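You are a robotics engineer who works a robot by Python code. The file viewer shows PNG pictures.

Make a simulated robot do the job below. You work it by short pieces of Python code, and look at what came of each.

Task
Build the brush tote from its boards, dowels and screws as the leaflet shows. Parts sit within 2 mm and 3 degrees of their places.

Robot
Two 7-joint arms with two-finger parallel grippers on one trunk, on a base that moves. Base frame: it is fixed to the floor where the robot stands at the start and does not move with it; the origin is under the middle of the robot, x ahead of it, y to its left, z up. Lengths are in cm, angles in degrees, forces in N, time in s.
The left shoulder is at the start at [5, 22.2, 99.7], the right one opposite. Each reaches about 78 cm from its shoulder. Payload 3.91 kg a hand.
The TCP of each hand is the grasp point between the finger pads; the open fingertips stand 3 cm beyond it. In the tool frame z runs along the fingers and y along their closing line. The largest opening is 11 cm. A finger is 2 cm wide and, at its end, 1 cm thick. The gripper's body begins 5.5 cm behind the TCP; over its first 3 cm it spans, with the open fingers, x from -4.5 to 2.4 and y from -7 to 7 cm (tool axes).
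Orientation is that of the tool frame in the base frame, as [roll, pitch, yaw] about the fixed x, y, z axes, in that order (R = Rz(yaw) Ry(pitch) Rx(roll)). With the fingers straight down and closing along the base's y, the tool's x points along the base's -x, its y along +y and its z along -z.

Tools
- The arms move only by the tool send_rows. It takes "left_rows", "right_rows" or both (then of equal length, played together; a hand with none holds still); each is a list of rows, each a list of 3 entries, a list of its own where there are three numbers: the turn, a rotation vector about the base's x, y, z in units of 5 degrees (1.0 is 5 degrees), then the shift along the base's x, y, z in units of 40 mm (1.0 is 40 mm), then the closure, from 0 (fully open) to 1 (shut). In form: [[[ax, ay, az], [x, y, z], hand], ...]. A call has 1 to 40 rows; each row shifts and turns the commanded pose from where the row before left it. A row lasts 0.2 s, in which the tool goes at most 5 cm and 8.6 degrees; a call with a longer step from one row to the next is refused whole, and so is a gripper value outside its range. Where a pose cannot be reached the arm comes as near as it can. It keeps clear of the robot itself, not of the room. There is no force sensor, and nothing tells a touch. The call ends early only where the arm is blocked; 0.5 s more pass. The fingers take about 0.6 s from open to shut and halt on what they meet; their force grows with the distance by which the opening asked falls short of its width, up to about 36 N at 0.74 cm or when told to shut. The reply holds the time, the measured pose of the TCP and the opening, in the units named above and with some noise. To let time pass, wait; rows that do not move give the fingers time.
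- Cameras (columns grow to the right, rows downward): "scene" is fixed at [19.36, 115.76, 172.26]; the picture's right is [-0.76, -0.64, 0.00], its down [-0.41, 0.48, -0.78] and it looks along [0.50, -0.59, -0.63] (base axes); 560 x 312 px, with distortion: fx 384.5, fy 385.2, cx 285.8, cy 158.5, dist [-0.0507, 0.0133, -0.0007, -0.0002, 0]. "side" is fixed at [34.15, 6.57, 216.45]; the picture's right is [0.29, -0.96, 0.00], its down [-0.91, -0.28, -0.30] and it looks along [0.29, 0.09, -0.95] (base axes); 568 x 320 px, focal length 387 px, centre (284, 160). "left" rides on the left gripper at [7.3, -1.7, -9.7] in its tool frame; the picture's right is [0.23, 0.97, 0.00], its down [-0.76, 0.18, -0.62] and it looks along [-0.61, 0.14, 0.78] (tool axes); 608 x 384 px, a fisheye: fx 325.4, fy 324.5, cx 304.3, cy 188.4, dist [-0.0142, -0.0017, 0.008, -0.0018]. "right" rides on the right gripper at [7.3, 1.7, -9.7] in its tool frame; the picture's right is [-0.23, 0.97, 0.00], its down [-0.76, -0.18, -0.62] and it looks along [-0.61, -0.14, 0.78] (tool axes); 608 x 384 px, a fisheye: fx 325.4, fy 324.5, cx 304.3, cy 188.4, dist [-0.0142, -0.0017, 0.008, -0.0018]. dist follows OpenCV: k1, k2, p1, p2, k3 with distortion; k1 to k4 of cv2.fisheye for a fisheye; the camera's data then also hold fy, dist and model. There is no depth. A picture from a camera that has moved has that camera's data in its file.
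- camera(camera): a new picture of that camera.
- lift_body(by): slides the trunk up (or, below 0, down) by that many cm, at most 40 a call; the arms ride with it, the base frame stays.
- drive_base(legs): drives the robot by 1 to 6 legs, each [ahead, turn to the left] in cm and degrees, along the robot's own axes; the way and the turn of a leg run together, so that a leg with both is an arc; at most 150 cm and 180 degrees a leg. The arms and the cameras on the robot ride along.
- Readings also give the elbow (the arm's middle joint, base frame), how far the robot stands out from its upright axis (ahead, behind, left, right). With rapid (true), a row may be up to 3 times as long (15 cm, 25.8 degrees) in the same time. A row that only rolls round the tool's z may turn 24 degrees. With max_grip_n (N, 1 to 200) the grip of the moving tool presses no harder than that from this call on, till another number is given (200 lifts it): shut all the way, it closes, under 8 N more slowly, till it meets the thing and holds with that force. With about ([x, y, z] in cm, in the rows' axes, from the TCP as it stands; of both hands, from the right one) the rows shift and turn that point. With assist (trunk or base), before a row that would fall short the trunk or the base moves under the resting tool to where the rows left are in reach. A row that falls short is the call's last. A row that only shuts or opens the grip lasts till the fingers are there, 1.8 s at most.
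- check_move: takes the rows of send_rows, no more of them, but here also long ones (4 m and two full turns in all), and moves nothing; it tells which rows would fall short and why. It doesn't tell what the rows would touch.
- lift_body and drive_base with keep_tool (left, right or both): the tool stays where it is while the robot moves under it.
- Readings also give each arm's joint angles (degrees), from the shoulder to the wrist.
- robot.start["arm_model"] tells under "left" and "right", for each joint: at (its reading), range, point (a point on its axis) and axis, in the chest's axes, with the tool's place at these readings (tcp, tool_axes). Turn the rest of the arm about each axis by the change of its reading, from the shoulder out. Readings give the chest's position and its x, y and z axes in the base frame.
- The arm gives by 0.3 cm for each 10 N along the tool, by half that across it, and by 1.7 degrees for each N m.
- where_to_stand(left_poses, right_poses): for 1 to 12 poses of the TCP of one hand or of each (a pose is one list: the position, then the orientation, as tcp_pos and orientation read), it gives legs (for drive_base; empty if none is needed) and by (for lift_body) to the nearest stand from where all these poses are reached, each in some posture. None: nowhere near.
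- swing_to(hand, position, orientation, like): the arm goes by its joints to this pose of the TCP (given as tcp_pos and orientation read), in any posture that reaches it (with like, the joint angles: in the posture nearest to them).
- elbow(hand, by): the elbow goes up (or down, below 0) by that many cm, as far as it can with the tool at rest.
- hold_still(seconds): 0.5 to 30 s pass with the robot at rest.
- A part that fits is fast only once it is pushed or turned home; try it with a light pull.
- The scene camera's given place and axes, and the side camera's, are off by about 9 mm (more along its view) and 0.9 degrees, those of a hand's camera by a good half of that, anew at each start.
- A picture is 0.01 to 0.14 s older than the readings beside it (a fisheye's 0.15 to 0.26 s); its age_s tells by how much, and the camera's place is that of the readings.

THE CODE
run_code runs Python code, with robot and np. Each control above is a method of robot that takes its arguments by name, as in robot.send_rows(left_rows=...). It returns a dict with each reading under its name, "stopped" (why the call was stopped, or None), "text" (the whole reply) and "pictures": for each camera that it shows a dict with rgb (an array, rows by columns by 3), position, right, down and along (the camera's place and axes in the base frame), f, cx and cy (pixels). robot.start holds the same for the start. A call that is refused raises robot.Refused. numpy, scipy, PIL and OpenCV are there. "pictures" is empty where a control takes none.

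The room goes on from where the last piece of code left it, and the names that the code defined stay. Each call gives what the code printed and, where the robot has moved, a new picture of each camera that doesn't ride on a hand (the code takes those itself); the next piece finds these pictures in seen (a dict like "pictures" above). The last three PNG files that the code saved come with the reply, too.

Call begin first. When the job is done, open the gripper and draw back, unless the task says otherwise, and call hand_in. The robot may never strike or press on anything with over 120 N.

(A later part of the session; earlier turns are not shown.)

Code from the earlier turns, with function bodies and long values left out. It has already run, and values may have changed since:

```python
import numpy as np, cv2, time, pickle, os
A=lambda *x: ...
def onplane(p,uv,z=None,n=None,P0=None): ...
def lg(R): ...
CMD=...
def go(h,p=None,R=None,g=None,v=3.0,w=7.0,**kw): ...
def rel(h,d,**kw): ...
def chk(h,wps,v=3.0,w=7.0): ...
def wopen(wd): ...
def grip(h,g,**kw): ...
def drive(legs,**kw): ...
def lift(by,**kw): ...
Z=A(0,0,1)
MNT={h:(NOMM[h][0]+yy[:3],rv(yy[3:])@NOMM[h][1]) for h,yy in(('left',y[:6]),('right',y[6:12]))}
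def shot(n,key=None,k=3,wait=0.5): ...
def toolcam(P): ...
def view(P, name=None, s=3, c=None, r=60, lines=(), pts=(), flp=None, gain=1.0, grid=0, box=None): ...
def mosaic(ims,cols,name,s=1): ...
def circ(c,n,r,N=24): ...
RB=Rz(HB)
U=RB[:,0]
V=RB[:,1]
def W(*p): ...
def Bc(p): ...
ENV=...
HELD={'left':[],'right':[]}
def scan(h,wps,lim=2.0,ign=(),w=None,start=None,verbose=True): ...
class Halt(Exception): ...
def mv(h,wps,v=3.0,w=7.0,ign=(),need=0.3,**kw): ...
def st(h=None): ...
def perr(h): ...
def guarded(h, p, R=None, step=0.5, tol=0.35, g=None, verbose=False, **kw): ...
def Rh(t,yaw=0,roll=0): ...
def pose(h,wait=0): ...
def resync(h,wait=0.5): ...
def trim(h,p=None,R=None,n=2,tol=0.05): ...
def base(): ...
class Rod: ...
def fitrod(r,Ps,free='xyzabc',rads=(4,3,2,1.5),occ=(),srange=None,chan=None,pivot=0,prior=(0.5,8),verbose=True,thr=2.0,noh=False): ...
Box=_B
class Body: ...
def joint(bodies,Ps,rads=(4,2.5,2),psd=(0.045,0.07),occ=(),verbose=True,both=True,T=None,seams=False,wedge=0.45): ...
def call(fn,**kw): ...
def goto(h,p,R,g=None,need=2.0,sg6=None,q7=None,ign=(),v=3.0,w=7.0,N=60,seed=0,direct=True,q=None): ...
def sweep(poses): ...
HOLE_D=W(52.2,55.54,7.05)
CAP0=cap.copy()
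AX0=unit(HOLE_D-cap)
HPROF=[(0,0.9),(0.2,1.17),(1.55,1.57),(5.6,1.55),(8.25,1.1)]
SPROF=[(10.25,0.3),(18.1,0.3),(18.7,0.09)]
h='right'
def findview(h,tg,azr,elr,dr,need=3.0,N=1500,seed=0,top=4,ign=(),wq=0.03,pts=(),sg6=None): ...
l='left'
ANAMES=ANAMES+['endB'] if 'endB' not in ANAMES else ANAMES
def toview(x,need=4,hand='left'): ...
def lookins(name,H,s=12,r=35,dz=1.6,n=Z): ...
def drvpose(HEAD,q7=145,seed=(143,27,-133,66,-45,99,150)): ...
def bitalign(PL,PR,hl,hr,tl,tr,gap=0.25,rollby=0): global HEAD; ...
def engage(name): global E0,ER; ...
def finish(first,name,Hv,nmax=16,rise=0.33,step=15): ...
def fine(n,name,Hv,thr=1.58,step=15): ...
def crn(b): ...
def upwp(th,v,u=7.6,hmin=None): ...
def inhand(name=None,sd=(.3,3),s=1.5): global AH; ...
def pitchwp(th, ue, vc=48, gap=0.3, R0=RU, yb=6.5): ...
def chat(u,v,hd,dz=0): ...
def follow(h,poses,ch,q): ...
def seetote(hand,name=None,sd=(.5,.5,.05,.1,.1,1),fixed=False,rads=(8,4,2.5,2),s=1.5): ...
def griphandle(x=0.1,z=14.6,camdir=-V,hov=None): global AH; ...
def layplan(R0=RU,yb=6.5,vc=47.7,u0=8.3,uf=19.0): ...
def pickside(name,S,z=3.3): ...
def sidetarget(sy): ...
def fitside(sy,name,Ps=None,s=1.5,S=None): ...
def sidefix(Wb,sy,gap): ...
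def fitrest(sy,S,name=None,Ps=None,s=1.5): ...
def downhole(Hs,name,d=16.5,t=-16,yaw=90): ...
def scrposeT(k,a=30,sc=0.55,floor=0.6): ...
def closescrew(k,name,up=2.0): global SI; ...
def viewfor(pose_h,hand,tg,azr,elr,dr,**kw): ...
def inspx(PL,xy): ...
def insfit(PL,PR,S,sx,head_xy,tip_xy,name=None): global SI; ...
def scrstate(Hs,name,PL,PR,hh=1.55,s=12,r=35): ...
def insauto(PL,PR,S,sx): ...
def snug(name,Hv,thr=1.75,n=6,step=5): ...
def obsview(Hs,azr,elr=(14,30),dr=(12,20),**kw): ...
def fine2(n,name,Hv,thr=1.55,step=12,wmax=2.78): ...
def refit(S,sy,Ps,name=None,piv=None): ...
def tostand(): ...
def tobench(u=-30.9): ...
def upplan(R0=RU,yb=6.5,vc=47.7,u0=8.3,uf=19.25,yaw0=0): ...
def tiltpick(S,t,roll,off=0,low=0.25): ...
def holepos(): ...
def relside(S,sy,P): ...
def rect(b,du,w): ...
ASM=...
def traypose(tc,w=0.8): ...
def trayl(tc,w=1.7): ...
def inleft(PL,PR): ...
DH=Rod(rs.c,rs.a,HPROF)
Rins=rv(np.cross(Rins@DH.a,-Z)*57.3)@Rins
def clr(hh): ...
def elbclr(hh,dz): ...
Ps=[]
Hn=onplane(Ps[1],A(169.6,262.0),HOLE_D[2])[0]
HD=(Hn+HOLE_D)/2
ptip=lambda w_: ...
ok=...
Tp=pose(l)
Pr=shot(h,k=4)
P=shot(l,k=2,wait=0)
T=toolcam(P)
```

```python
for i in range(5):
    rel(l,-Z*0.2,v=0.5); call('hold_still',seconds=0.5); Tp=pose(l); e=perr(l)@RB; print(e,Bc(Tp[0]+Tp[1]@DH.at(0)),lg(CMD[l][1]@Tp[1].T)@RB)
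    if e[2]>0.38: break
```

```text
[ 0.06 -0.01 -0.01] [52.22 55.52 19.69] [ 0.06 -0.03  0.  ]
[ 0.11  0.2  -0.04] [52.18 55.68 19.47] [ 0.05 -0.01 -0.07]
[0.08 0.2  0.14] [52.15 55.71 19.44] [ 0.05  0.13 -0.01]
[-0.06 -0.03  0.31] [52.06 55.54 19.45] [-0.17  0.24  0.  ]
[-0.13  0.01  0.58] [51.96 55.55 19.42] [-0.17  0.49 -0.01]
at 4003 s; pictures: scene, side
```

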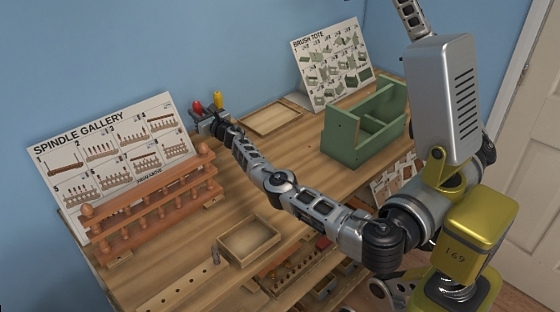

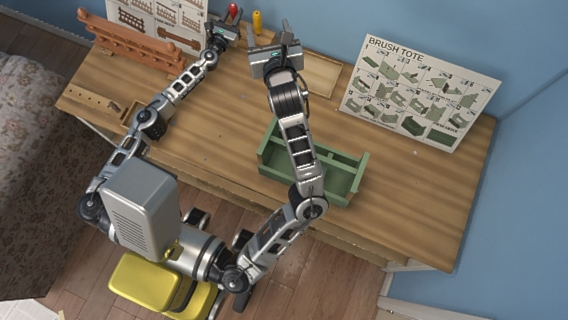

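```python
rel(l,Z*0.5,v=0.5); grip(l,wopen(3.6)); call('hold_still',seconds=0.7); grip(l,wopen(5.5)); call('hold_still',seconds=0.5)
HELD[l]=[]; ENV['red']=Box(W(52.4,55.6,13.4),RB,(4,4,12.8))
P0_=shot(l,k=2)
go(l,CMD[l][0]-U*5,v=1.0); go(l,CMD[l][0]-U*5+Z*2-V*1.5,v=1.5); st(l)
P=shot(l,k=3); Pr=shot(h,k=3,wait=0)
r=fitrod(Rod(CAP0,AX0,HPROF),[P,Pr],'xyzab',rads=(8,5,3,2),pivot=12,prior=(0.3,4),srange=(0,8.0)); print(Bc(r.c),r.a@RB,Bc(CAP0))
mosaic([view(P0_,None,1.5),view(P,None,1.5,lines=[Rod(CAP0,AX0,HPROF).line(P)])],2,'w53')
```

```text
left B [41.09 54.02 17.65] w 5.54 q [ 81.  29. -80.  77.  -9. -47. -93.] el [ 1. 74. 16.] err [-0.08  0.   -0.12] [0.1 0.  0.1]
Rod(c=[112.62  49.5  105.55], a=[ 0.08  0.02 -1.  ]) n [126, 34] med 0.24 
[51.82 55.07 19.54] [ 0.08  0.03 -1.  ] [52.64 55.75 19.43]
at 4009 s; pictures: scene, side, w53.png
```

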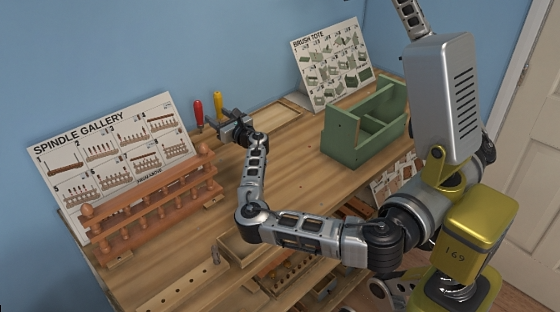

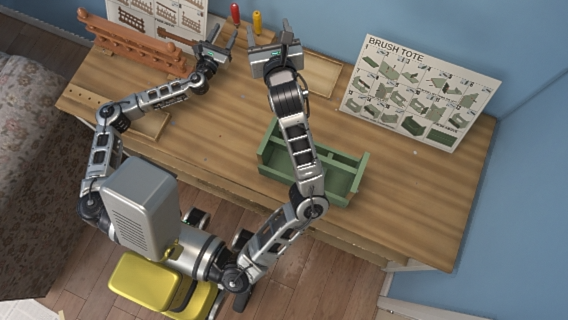

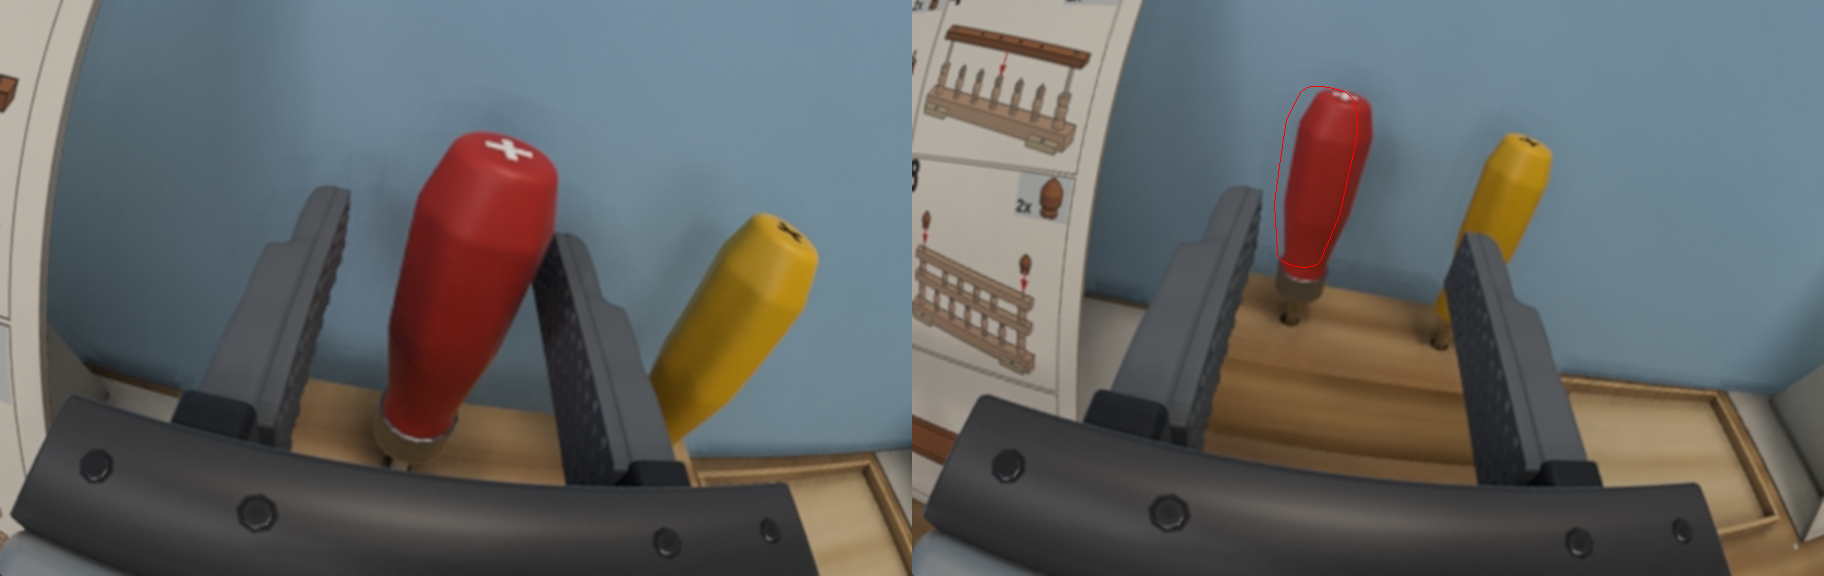

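```python
mv(l,[(W(34,53,25),None,None)],v=2,need=2)
lift(17,keep_tool='right'); resync('left'); resync('right'); st()
tg=ASM.pt((-15.6,0,11)); print(Bc(tg))
vs=findview(l,tg,(-110,-70),(5,30),(19,24),need=4,N=900,top=3,pts=[ASM.pt((-15.6,0,15.5)),ASM.pt((-15.6,0,3))])
```

```text
chest [29.12, 41.77, 122.78] [-46.9, 1.3]
left B [34.15 53.04 41.83] w 5.54 q [  88.   36.  -79.   97.    3.  -61. -100.] el [-0. 77. 36.] err [-0.01  0.   -0.04] [ 0.   0.1 -0.1]
right B [23.94 27.89 55.91] w 7.03 q [ 102.   42.  -59.   97.   74.  -59. -154.] el [-3. -2. 43.] err [-0.02 -0.1  -0.06] [-0.  -0.   0.1]
[13.63 26.61 11.8 ]
  cost 23.1 [13.6 35.7 11.2] z [ 0.32 -0.93 -0.19] q [ 56.  38. -90. 101.   6.   6. -87.] az,el,d [-100.   17.   19.] cl 5.0
  cost 23.5 [ 8.7 36.9 13.3] z [-0.09 -0.73 -0.68] q [  59.   34.  -71.  105.   92.  -57. -110.] az,el,d [-98.  14.  19.] cl 5.6
  cost 23.7 [15.  39.  10.6] z [ 0.36 -0.83 -0.42] q [  76.   40. -109.  105.   11.   -4. -113.] az,el,d [-95.  27.  20.] cl 8.1
at 4016 s; pictures: scene, side
```

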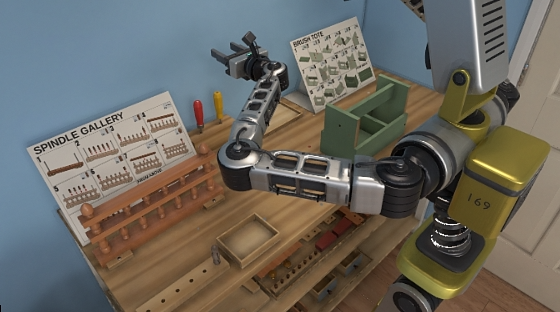

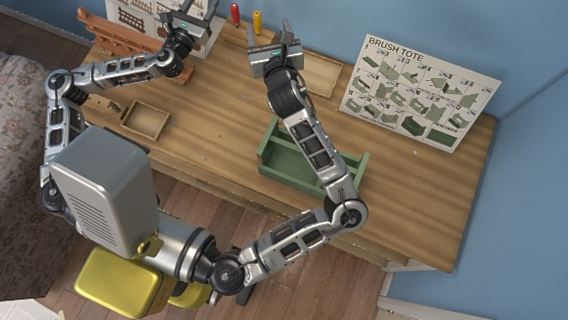

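```python
goto(l,W(13.5,39,15),Rh(78,-85,180),g=wopen(9),need=5,sg6=0,N=90); st(l)
P=shot(l,k=4)
mosaic([view(P,None,2,gain=1.5),view(P,None,12,c=ASM.pt((-15.6,0,15.5)),r=(30,30),flp=False,gain=2.2)],2,'w54')
```

```text
left B [13.45 39.08 14.92] w 9.04 q [  80.   40. -111.   97.   15.   27. -125.] el [-2. 79. 32.] err [-0.05  0.08 -0.08] [ 0.1  0.1 -0.1]
at 4020 s; pictures: scene, side
```

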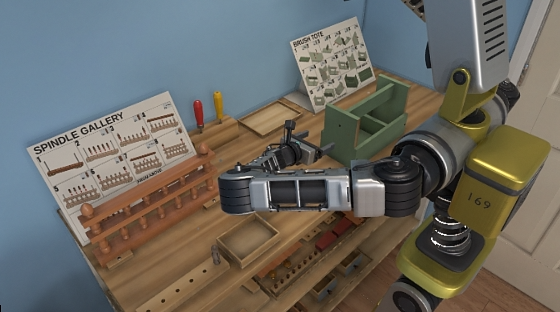

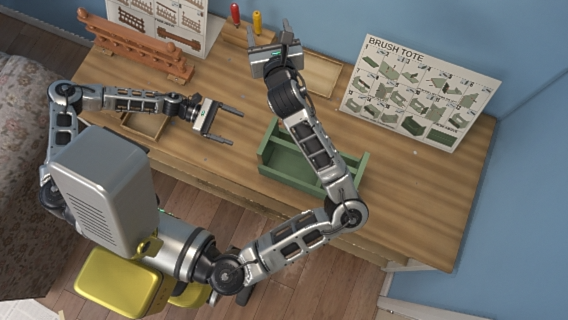

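```python
mosaic([view(P,None,1.5,gain=1.5),view(P,None,9,c=ASM.pt((-15.6,0,15.5)),r=(32,32),flp=False,gain=2.2)],2,'w55')
```

```text
at 4020 s; pictures: w55.png
```

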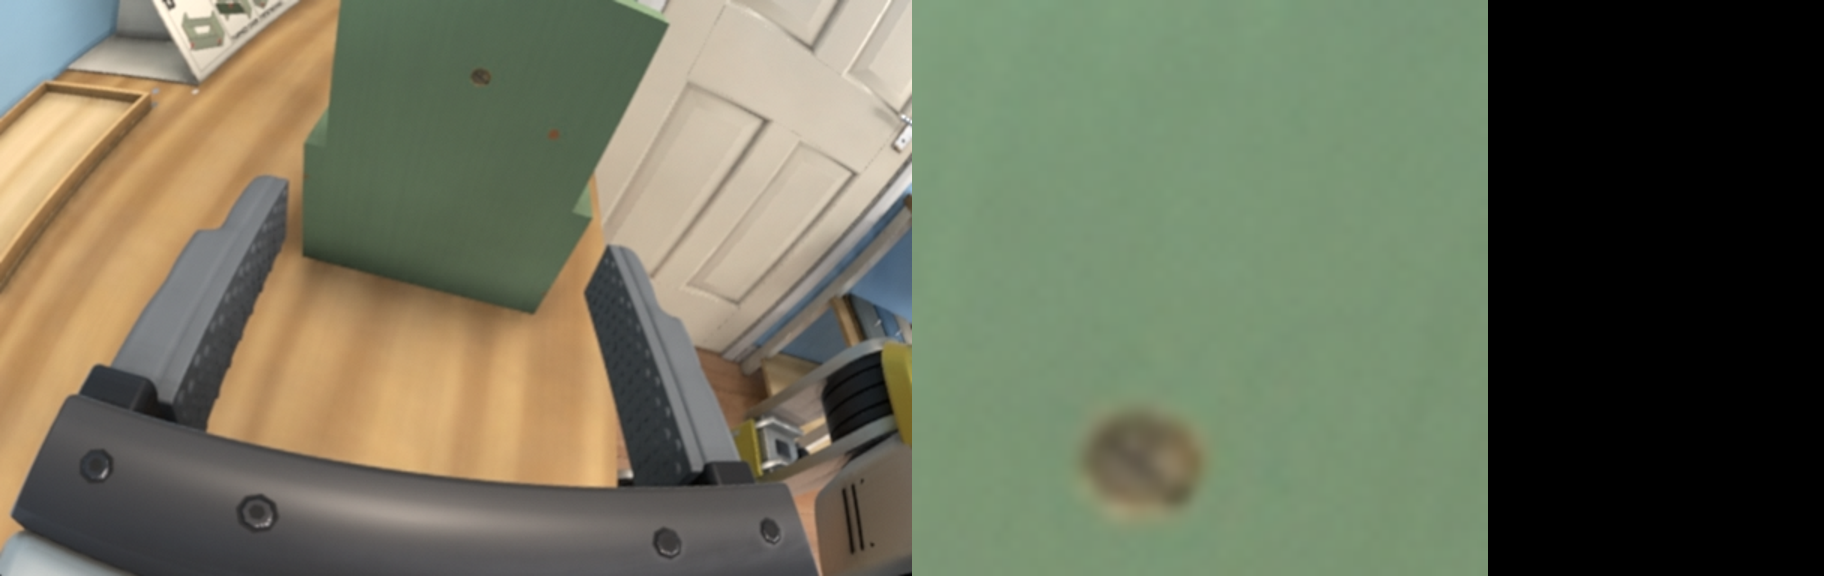

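```python
FIN=[P]
goto(l,W(14,33,33),Rh(62,-88,180),need=5,sg6=0,N=90); FIN.append(shot(l,k=3)); st(l)
goto(l,W(5,62,36),Rh(45,-60,180),g=0,need=5,sg6=0,N=90); st(l)
vs=findview(h,ASM.pt((0,0,7)),(-25,25),(55,80),(36,44),need=5,N=700,top=3)
```

```text
left B [13.96 33.09 32.93] w 9.04 q [ 127.   24. -128.  100.   16.   27.  -87.] el [-2. 71. 52.] err [-0.04  0.09 -0.07] [0.2 0.1 0.3]
left B [ 4.85 62.04 35.86] w 11.01 q [ 156.   86. -129.  127.  -57.   66.  -18.] el [-23.  91.  39.] err [-0.15  0.04 -0.14] [ 0.2 -0.1  0.1]
  cost 46.1 [-0.7 18.5 29. ] z [-0.17 -0.14 -0.97] q [ 118.   52.  -98.  125.  120. -103.   -6.] az,el,d [-9. 63. 36.] cl 9.5
  cost 47.0 [ 0.4 18.2 30.8] z [ 0.04  0.21 -0.98] q [101.  67. -72. 130. 115. -96.  18.] az,el,d [-4. 58. 37.] cl 11.4
  cost 47.4 [ 3.4 12.2 34.5] z [-0.    0.44 -0.9 ] q [  85.   75.  -53.  114.  123. -101.   -4.] az,el,d [23. 62. 38.] cl 13.0
at 4026 s; pictures: scene, side
```

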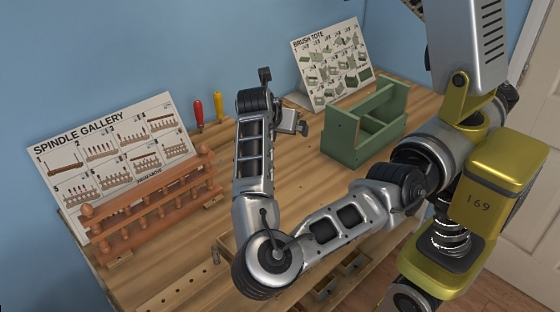

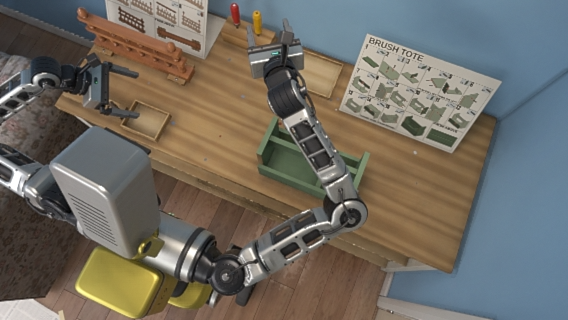

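```python
goto(h,W(14,-10,34),Rh(50,88,180),g=0,need=6,sg6=0,N=120); st(h); FIN.append(shot(h,k=3))
mosaic([view(Q,None,1.5,gain=1.3) for Q in FIN[1:]],2,'w56')
```

```text
Traceback (most recent call last):
  File "code546", line 1, in <module>
    goto(h,W(14,-10,34),Rh(50,88,180),g=0,need=6,sg6=0,N=120); st(h); FIN.append(shot(h,k=3))
    ~~~~^^^^^^^^^^^^^^^^^^^^^^^^^^^^^^^^^^^^^^^^^^^^^^^^^^^^^
Halt: no ik
at 4026 s; pictures: none, as the robot has not moved
```

```python
(u0,v0),h0=base(); s=sweep([(u0,v0,h0),(-54,v0,h0)]); print(s); assert s[0]>5
drive([[-54-u0,0]]); resync('left'); resync('right',0); print(base()); st()
for tg,az_,el_,dr in ((ASM.pt((0,-7.7,6)),(-15,25),(30,50),(32,40)),(ASM.pt((15.6,0,13)),(35,70),(20,45),(24,36))):
    vs=findview(h,tg,az_,el_,dr,need=6,N=700,top=2); FINV=globals().get('FINV',[])+[vs[:1]]
```

```text
(np.float64(21.2), 'right', ('upper', 'endB'), (-34, 39, 0))
base [5.66, 43.82, -5.7] [59.6, 29.3, 58.2, 48.0]
(array([-53.97,  38.72]), np.float64(0.17418374705732262))
left B [-18.49  61.92  35.93] w 11.01 q [ 156.   86. -129.  127.  -57.   66.  -18.] el [-46.  91.  40.] err [-0.06  0.08 -0.01] [-0.   0.  -0.1]
right B [ 0.61 27.9  55.9 ] w 7.03 q [ 103.   42.  -59.   96.   75.  -59. -154.] el [-26.  -2.  43.] err [-0.05 -0.06 -0.07] [ 0.  -0.   0.1]
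  cost 39.4 [-10.8  15.7  21.2] z [ 0.23 -0.07 -0.97] q [  73.   53.  -63.  117.   73. -103.  -30.] az,el,d [ 4. 48. 32.] cl 15.6
  cost 41.5 [-8.1 -0.9 21. ] z [ 0.78 -0.5  -0.37] q [ 66.  79. -84. 130.   6. -81. -93.] az,el,d [25. 48. 33.] cl 11.5
  cost 30.1 [ 10.5 -13.6  24.1] z [ 0.82  0.2  -0.53] q [  71.   58.  -57.   46.  106.  -46. -153.] az,el,d [62. 38. 26.] cl 7.8
  cost 31.1 [ 10.8 -17.2  24.7] z [ 0.87  0.13 -0.47] q [ 70.  57. -50.  40. 105. -45. -89.] az,el,d [51. 23. 24.] cl 8.6
at 4029 s; pictures: scene, side
```

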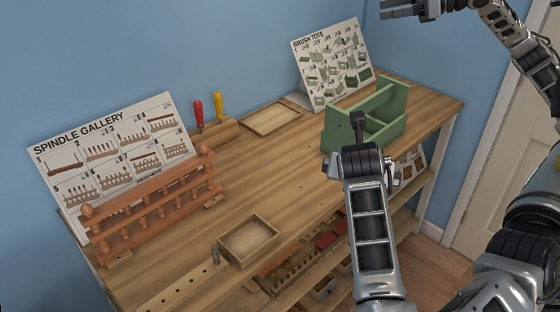

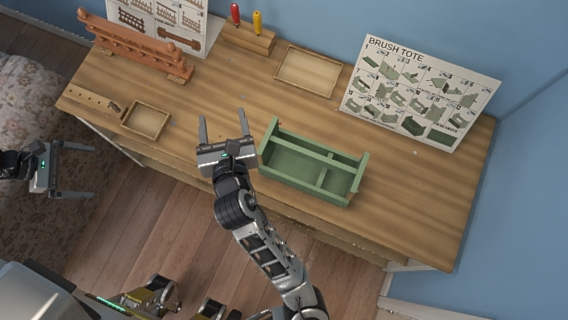

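```python
grip(h,0)
toview(FINV[1][0],need=6,hand=h); FIN.append(shot(h,k=3))
goto(h,W(-6,11,24),Rh(80,0,180),need=6,sg6=0,N=120); st(h); FIN.append(shot(h,k=3))
mosaic([view(Q,None,1.5,gain=1.3) for Q in FIN[1:]],2,'w57')
```

```text
right B [ 10.43 -13.7   23.98] w 11.03 q [  69.   58.  -52.   47.  103.  -48. -152.] el [-32.  -8.  32.] err [-0.06 -0.09 -0.08] [ 0.2 -0.1 -0.1]
right B [-6.05 10.99 24.  ] w 11.03 q [ 55.  77. -74. 135. -12. -57. -87.] el [-42. -12.  32.] err [-0.05 -0.01  0.  ] [-0.1 -0.   0.1]
at 4041 s; pictures: scene, side, w57.png
```

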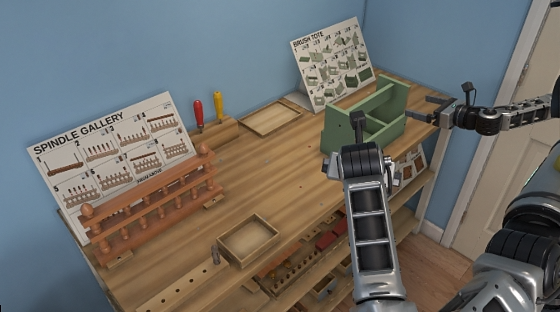

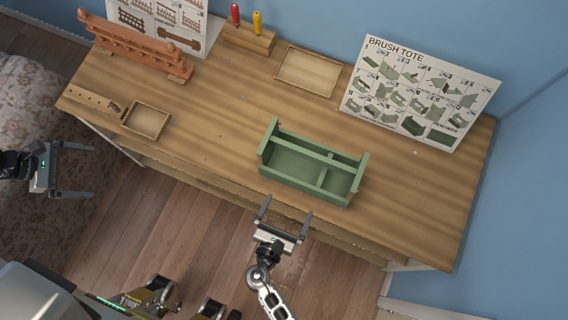

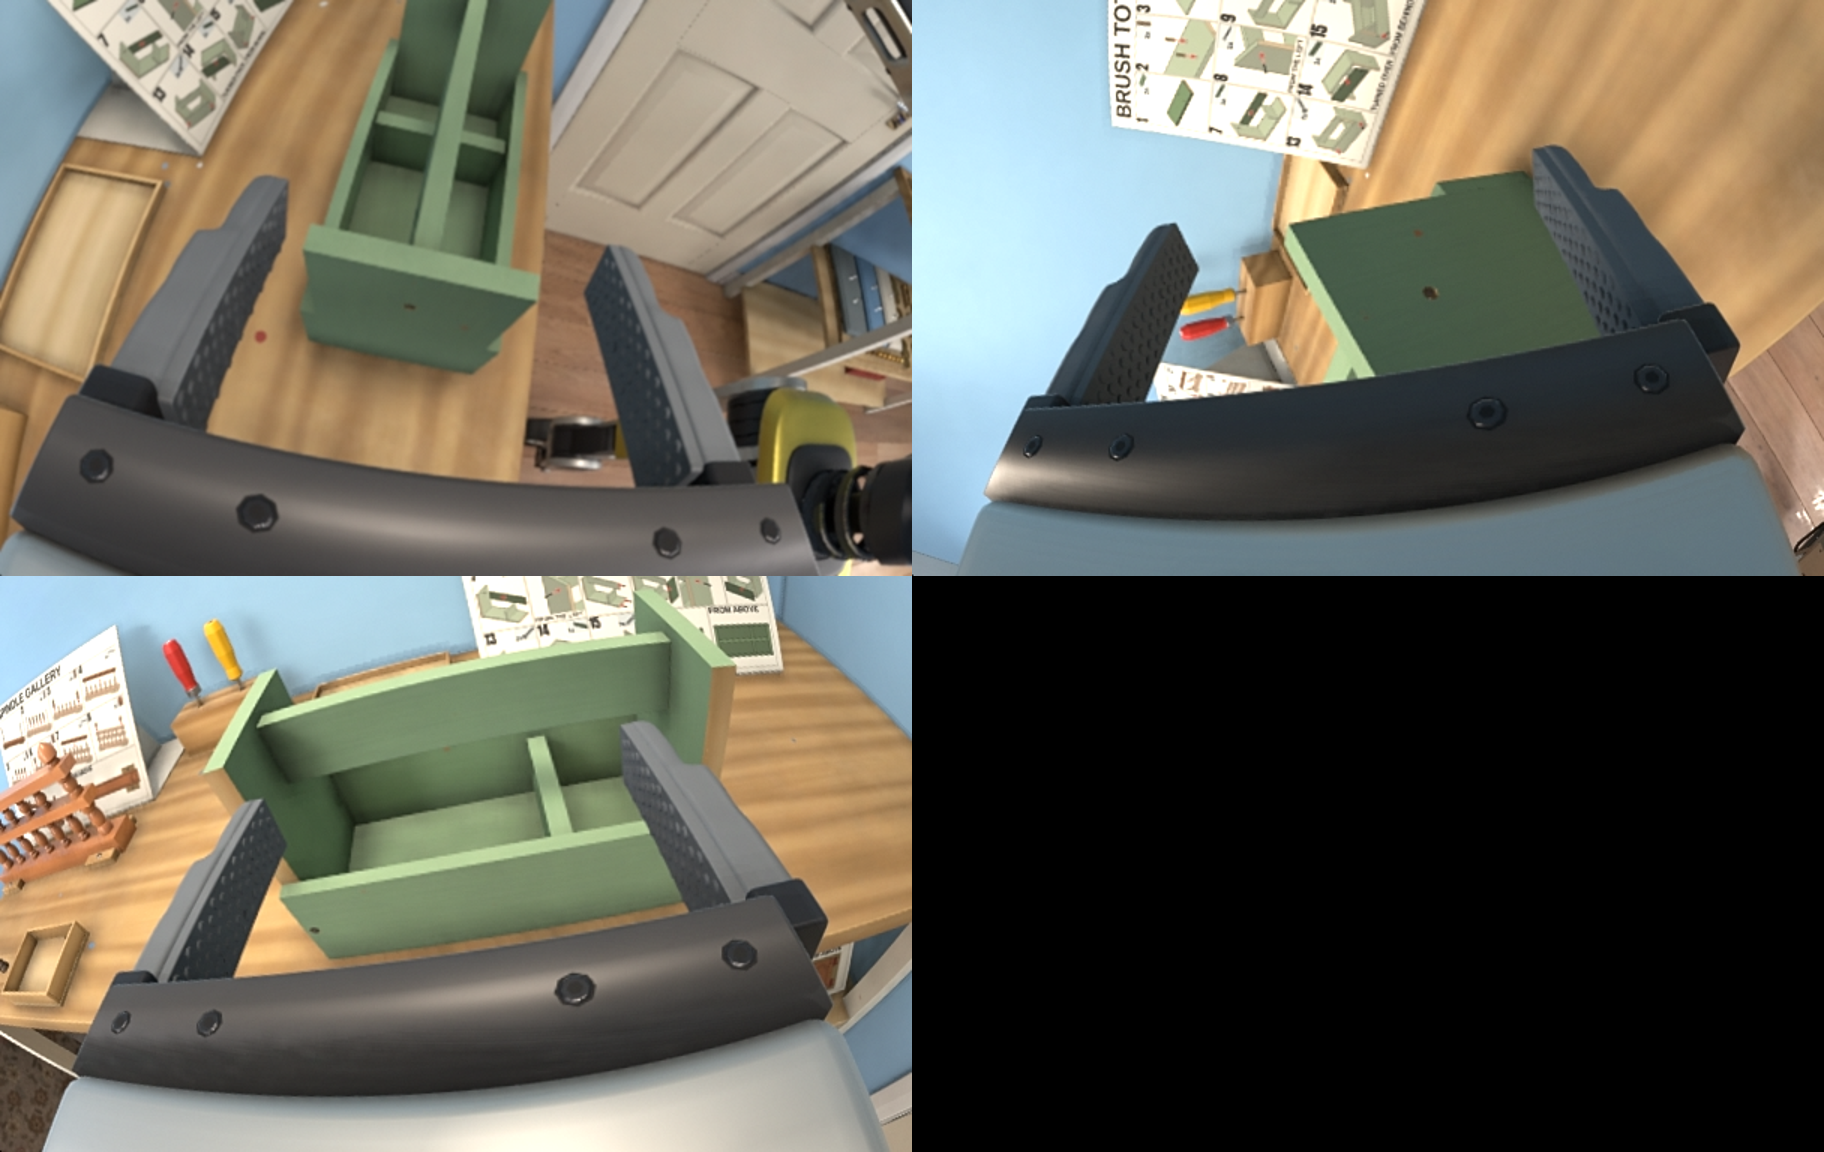

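```python
rel(h,-Z*7-V*5); FIN.append(shot(h,k=3))
L_,Wb,Qs=joint([Body(ASM.c,ASM.R,ASM.boxes,ASM.rods,[],[.5,.5,.05,.1,.1,1])],FIN,rads=(6,4,2.5,2),psd=(0.15,0.3),verbose=False); AF=Wb[0]; print(Bc(AF.c),joint.score)
bods=[]
for b in AF.wb():
    bods.append(Body(b.c,b.R,[Box((0,0,0),np.eye(3),b.d)],[],[],[.3,.3,.3,2,2,2]))
L2,W2,Q2=joint(bods,Qs,rads=(3,2,1.5),psd=(0.02,0.05),verbose=False)
for n,b0,b1 in zip(ANAMES,bods,W2): print(n,((b1.c-b0.c)@AF.R*10).round(1),'mm',(lg(b1.R@b0.R.T)@AF.R).round(2),'deg')
mosaic([view(Qs[3],None,1.5,lines=AF.lines(Qs[3],1)),view(FIN[4],None,1.5,gain=1.2),view(FIN[2],None,14,c=AF.pt((15.6,0,14.2)),r=(20,20),flp=False,gain=2.0),view(FIN[4],None,14,c=AF.pt((14.8,-7.7,3.7)),r=(20,20),flp=False,gain=1.3)],2,'w58')
```

```text
[13.8  10.96  0.8 ] 794.4683998676071
bottom [ 0.3 -0.2 -0.5] mm [0.55 0.19 0.21] deg
div [0.1 0.1 0.2] mm [-0.1  -0.38 -0.04] deg
endA [-0.2  0.1  0.1] mm [-0.07  0.02 -0.02] deg
handle [-0.   1.1 -0.5] mm [ 2.63 -0.09  0.02] deg
endB [ 0.2 -0.   0.2] mm [-0.14  0.    0.02] deg
sideA [-0.2  0.1 -0. ] mm [-0.1   0.07  0.02] deg
sideB [ 0.2  0.  -0.1] mm [ 0.15 -0.   -0.03] deg
at 4043 s; pictures: scene, side, w58.png
```

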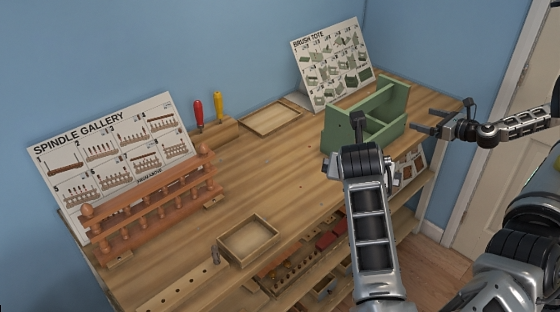

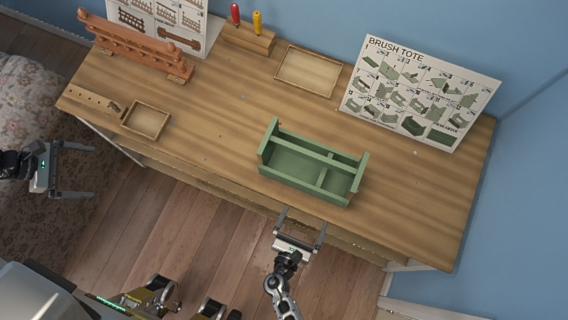

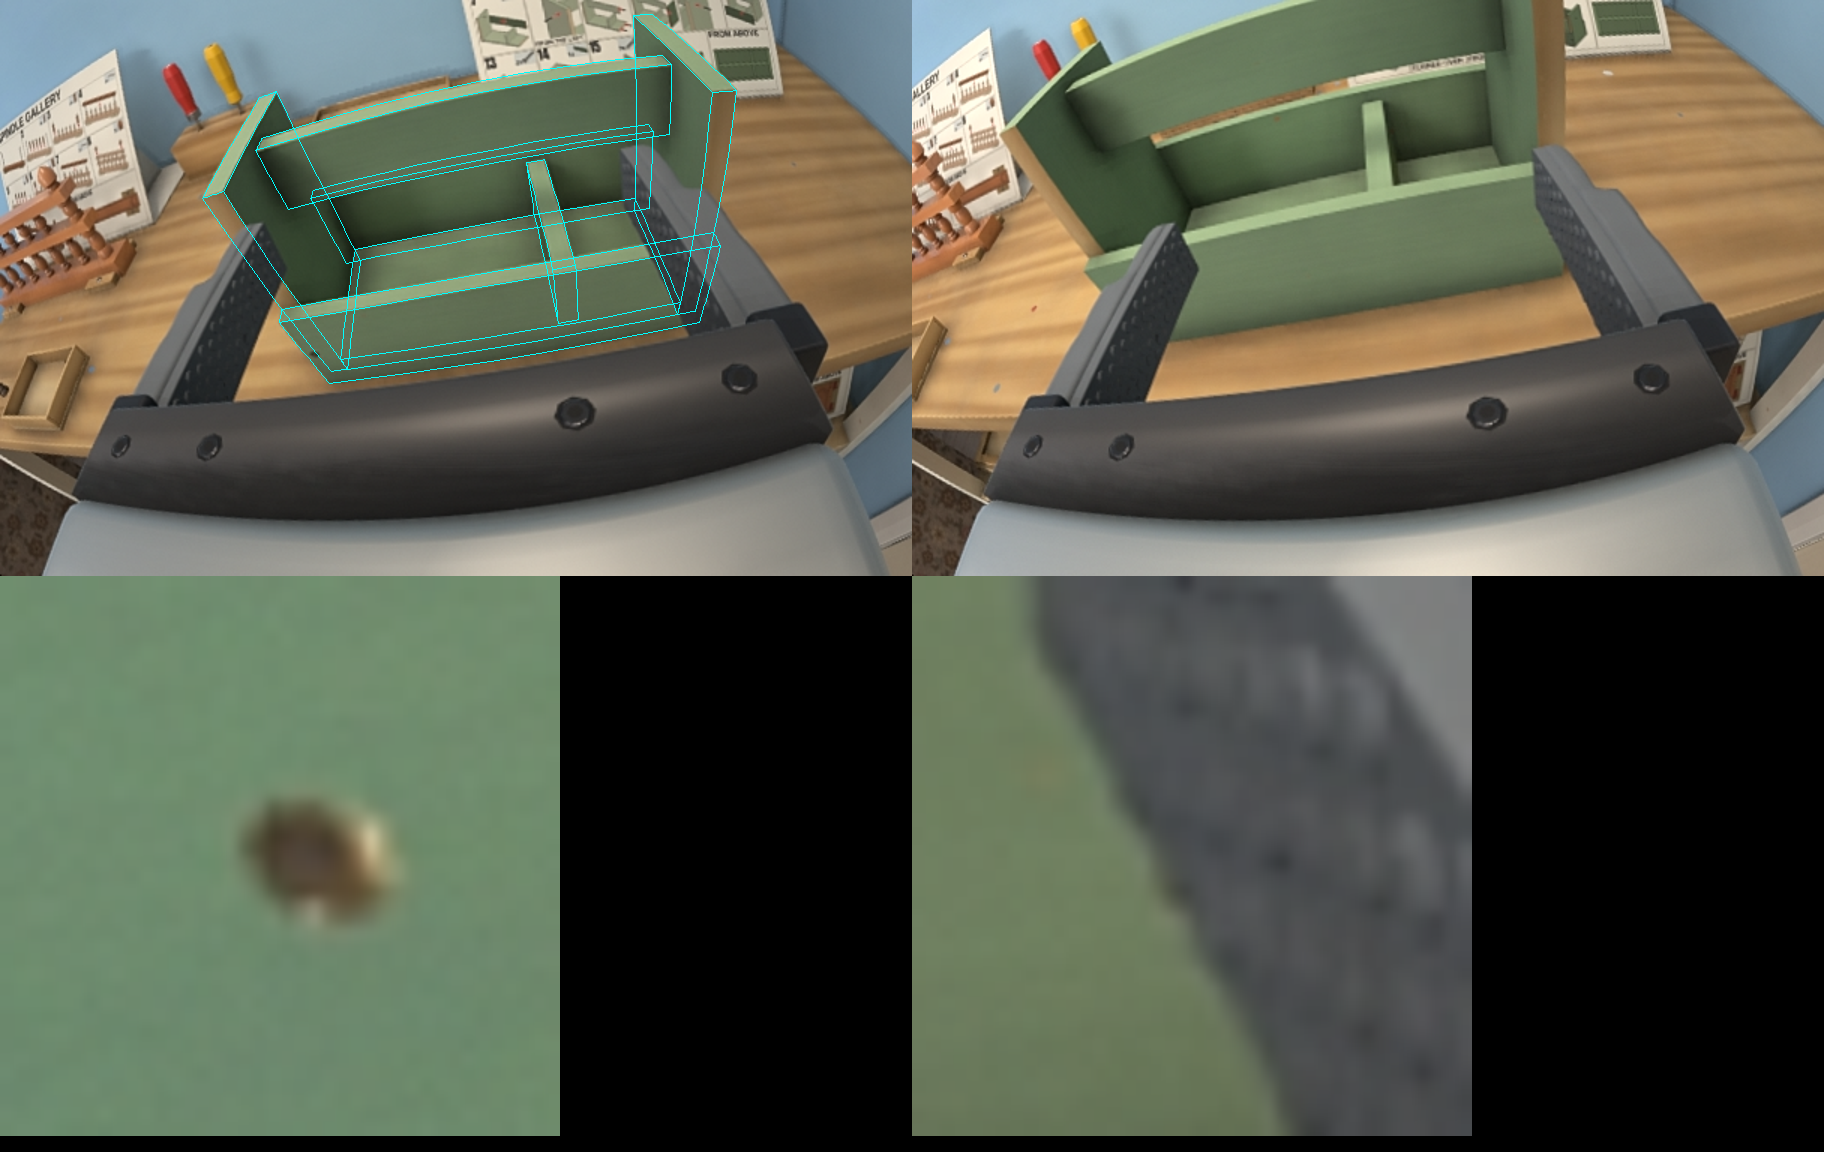

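```python
hb=bods[3]; hf=W2[3]
ims=[]
for i,pt in ((3,(12,-0.8,15)),(3,(-12,-0.8,15)),(4,(12,-0.8,14)),(4,(-12,-0.8,15)),(1,(13,0,15)),(1,(0,0,16))):
    Q=Qs[i]; ims.append(view(Q,None,6,c=AF.pt(pt),r=(50,42),flp=False,gain=1.5,lines=hb.lines(Q,1)))
mosaic(ims,3,'w59')
```

```text
at 4043 s; pictures: w59.png
```

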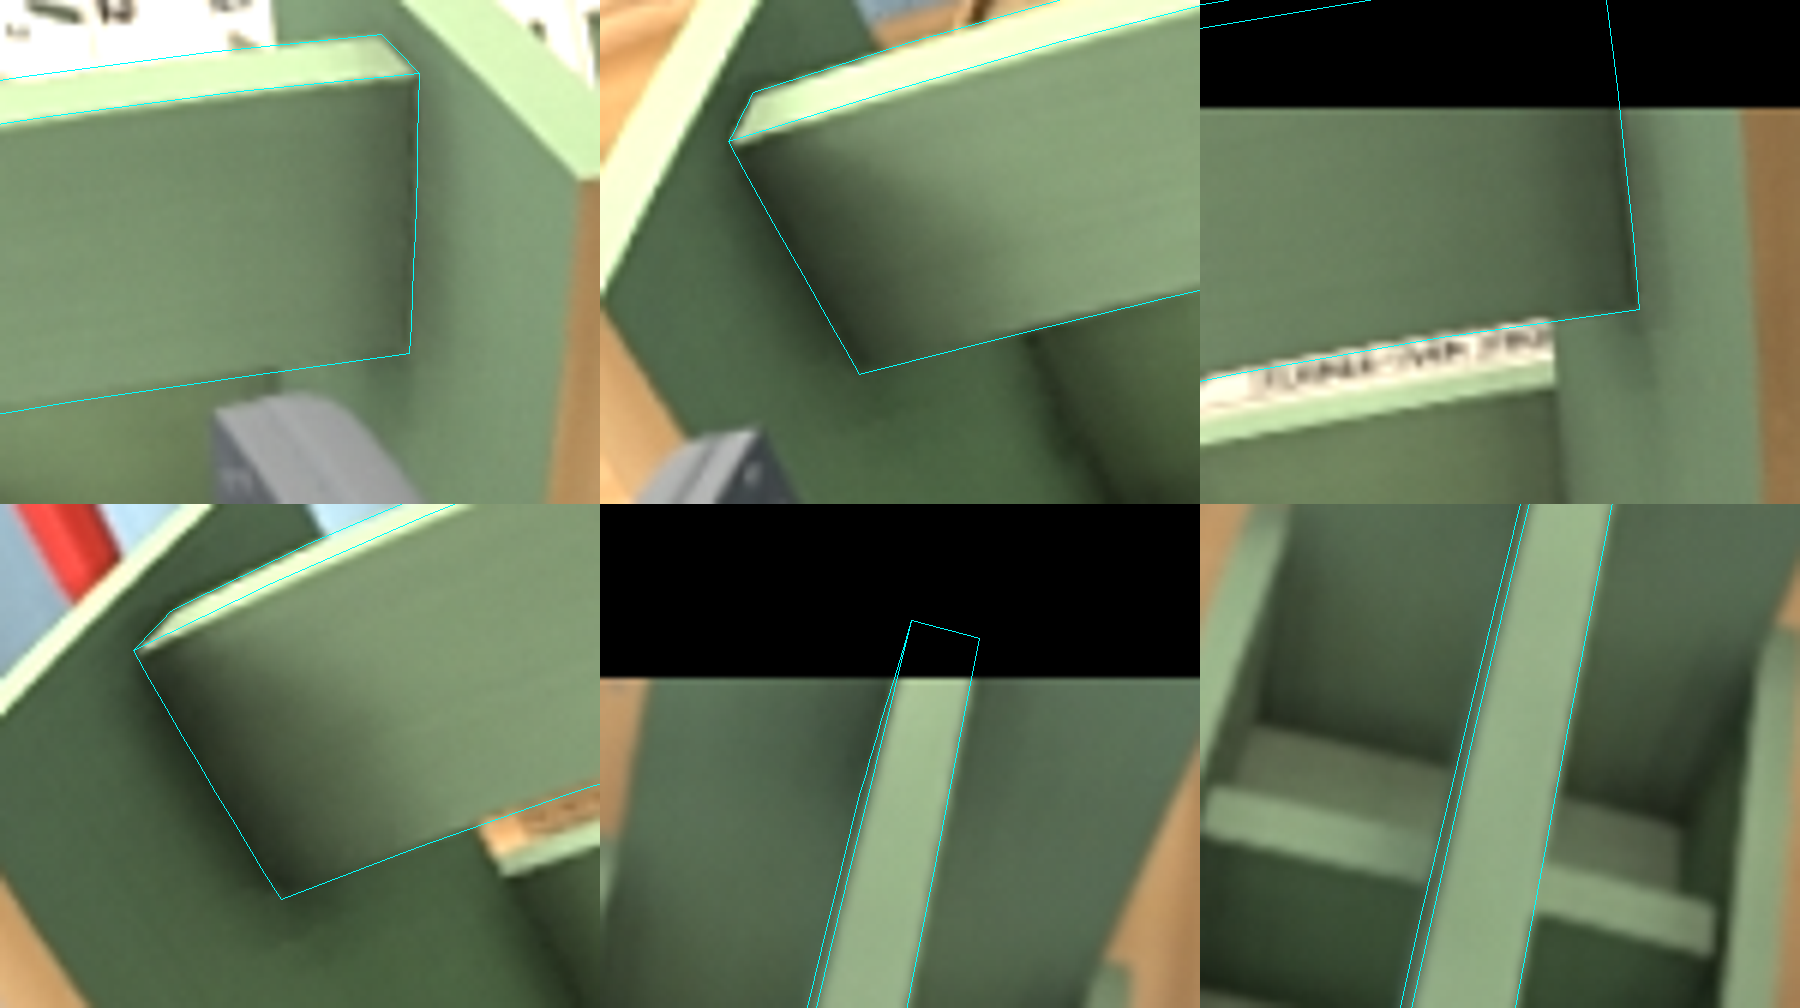

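```python
HV=[]
goto(h,W(-5,9,11),Rh(108,8,180),need=5,sg6=0,N=120); st(h); HV.append(shot(h,k=4))
goto(h,W(-3,12,34),Rh(65,10,180),need=6,sg6=0,N=120); st(h)
(u0,v0),h0=base(); s=sweep([(u0,v0,h0),(-44,v0,h0)]); print(s); assert s[0]>5
drive([[-44-u0,0]]); resync('left'); resync('right',0)
pm,Rm=MNT[h]
for uc,t in ((5.5,48),(13.8,35),(21.5,20)):
    R1=Rh(t,0,180); p1=W(uc,9,43)-R1@pm
    try: goto(h,p1,R1,need=5,sg6=0,N=60); st(h); HV.append(shot(h,k=4))
    except Halt as e: print(uc,e)
mosaic([view(Q,None,1.5,gain=1.3) for Q in HV],2,'w60')
```

```text
right B [-5.12  8.85 10.79] w 11.03 q [ 33.  61. -82.  96. -86. -65. -33.] el [-40.  -8.  23.] err [-0.12 -0.15 -0.21] [-0.  -0.1 -0.2]
right B [-2.96 11.98 33.95] w 11.03 q [  72.   74.  -59.  126. -132.   56.   51.] el [-39. -11.  35.] err [ 0.04 -0.02 -0.05] [ 0.1 -0.2 -0.3]
(np.float64(13.1), 'right', ('fing', 'handle'), (-44, 39, 0))
base [15.11, 43.21, -5.8] [55.1, 29.3, 58.2, 57.0]
right B [ 7.99 11.29 31.24] w 11.03 q [  77.   63.  -60.  117. -124.   78.   50.] el [-24.  -9.  34.] err [-0.12  0.05 -0.04] [ 0.   0.2 -0. ]
right B [13.55 11.49 30.97] w 11.03 q [  83.   50.  -62.   93. -116.   86.   38.] el [-19.  -5.  35.] err [-0.16  0.25 -0.02] [0.2 0.1 0.4]
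right B [18.13 11.4  31.17] w 11.03 q [  91.   34.  -64.   61. -111.   95.   23.] el [-13.   2.  38.] err [-0.17  0.15 -0.25] [ 0.3  0.2 -0. ]
at 4057 s; pictures: scene, side, w60.png
```

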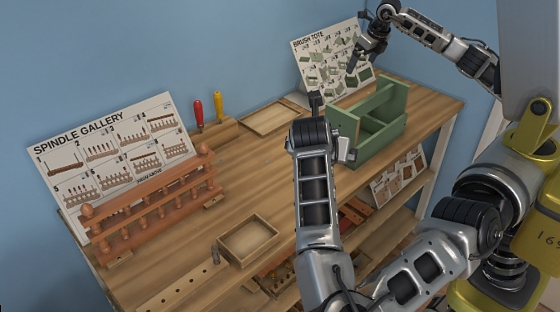

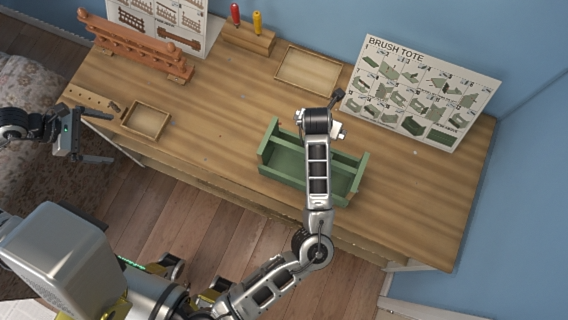

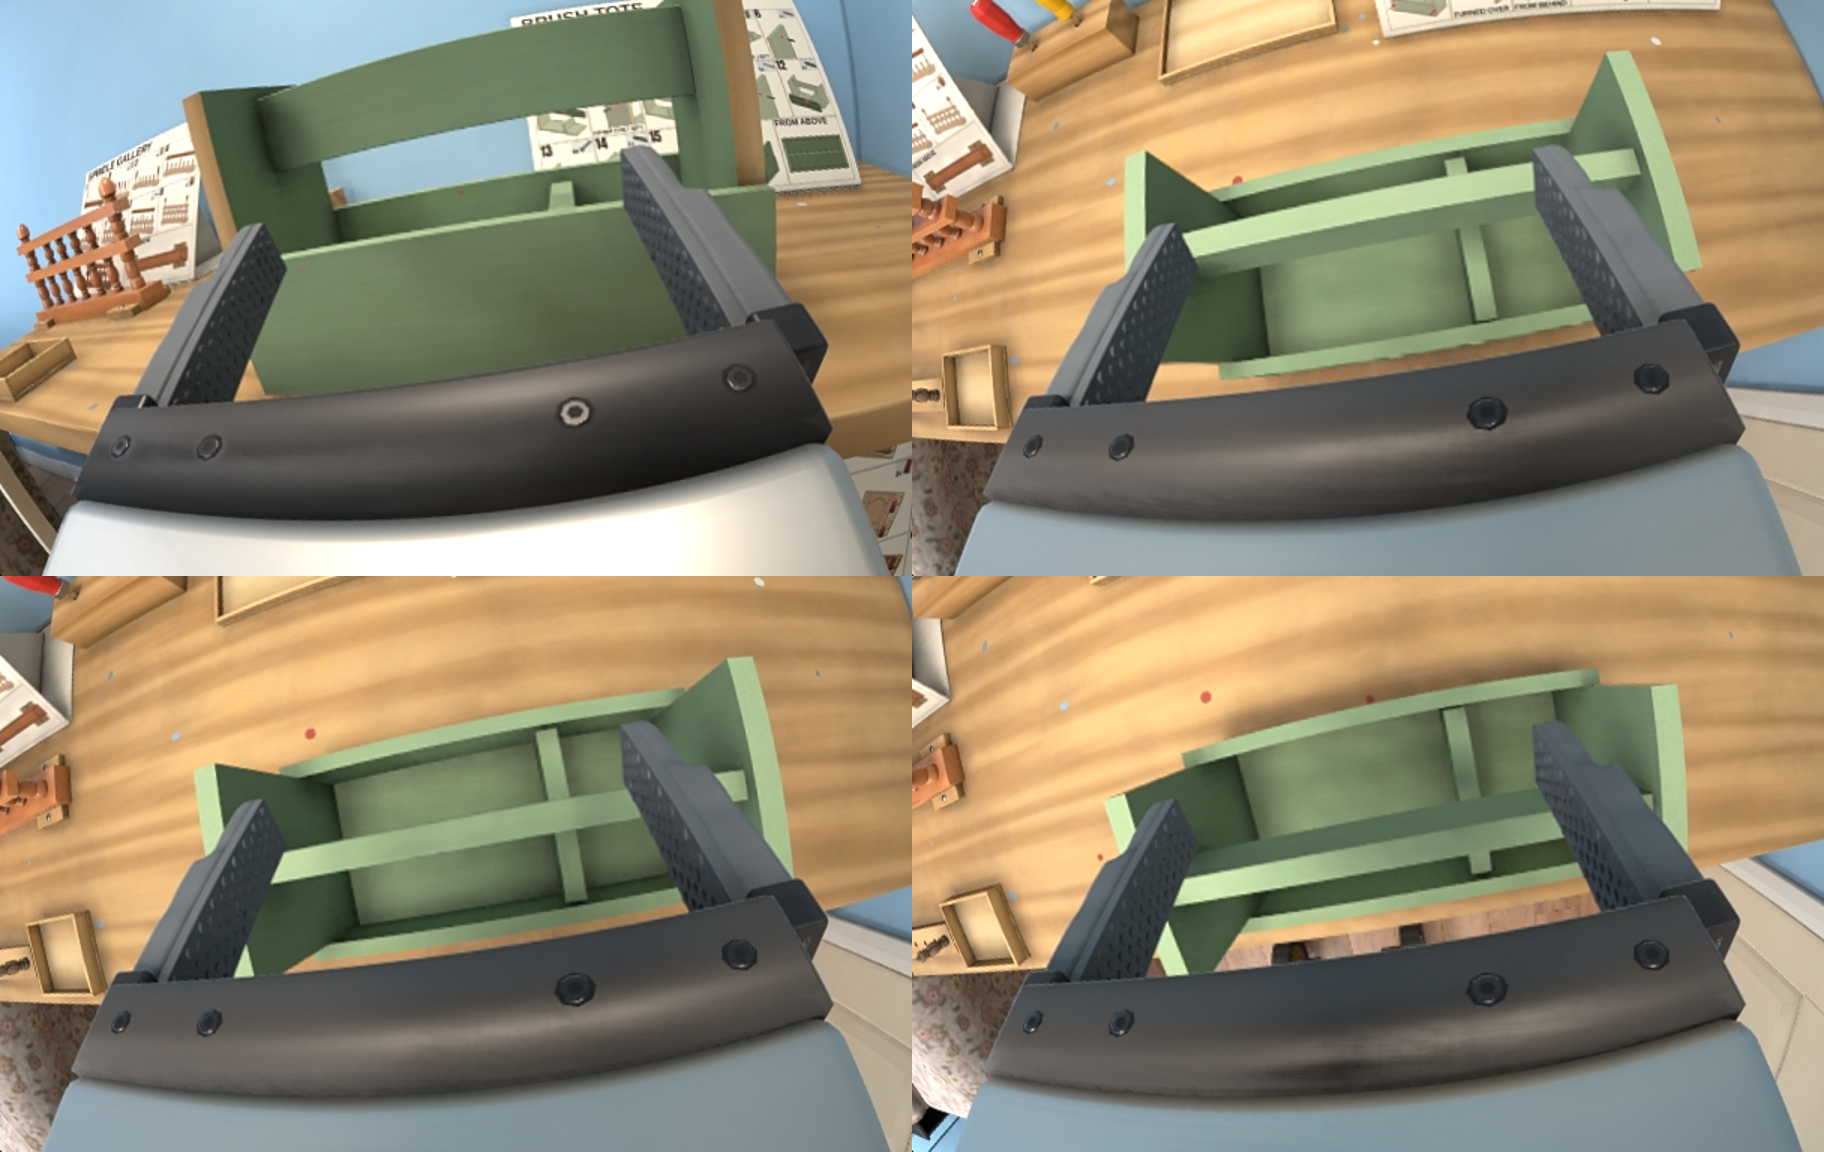

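```python
L_,Wb,Qs=joint([Body(AF.c,AF.R,AF.boxes,AF.rods,[],[.5,.5,.05,.1,.1,1])],HV,rads=(6,4,2.5,2),psd=(0.15,0.3),verbose=False); AF2=Wb[0]; print(Bc(AF2.c),joint.score)
bods=[Body(b.c,b.R,[Box((0,0,0),np.eye(3),b.d)],[],[],[.3,.3,.3,2,2,2]) for b in AF2.wb()]
L2,W2,Q2=joint(bods,Qs,rads=(3,2,1.5),psd=(0.02,0.05),verbose=False)
for n,b0,b1 in zip(ANAMES,bods,W2): print(n,((b1.c-b0.c)@AF2.R*10).round(1),'mm',(lg(b1.R@b0.R.T)@AF2.R).round(2),'deg')
hb=bods[3]; ims=[]
for i,pt in ((0,(5,-0.8,15.5)),(1,(2,0,15.5)),(3,(2,0,15.5))):
    Q=Qs[i]; ims.append(view(Q,None,6,c=AF2.pt(pt),r=(50,42),flp=False,gain=1.3,lines=hb.lines(Q,1)))
for i,pt in ((0,(5,-0.8,15.5)),(1,(2,0,15.5)),(3,(2,0,15.5))):
    Q=Qs[i]; ims.append(view(Q,None,6,c=AF2.pt(pt),r=(50,42),flp=False,gain=1.3))
mosaic(ims,3,'w61')
```

```text
[13.72 10.93  0.82] 722.9062167068324
bottom [-0.5  0.  -0.6] mm [-0.2   0.09 -0.01] deg
div [ 1.8  0.1 -0.3] mm [ 0.79 -3.87  0.01] deg
endA [-0.5  0.3 -0. ] mm [ 0.15  0.15 -0.08] deg
handle [-0.1  0.2 -0.5] mm [ 0.34 -0.01 -0.03] deg
endB [-0.1 -0.   0.6] mm [-0.02 -0.    0.06] deg
sideA [-0.1  0.7 -0.2] mm [ 0.63 -0.02 -0.03] deg
sideB [ 0.1  0.2 -0.2] mm [ 0.22 -0.13 -0.01] deg
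at 4057 s; pictures: w61.png
```

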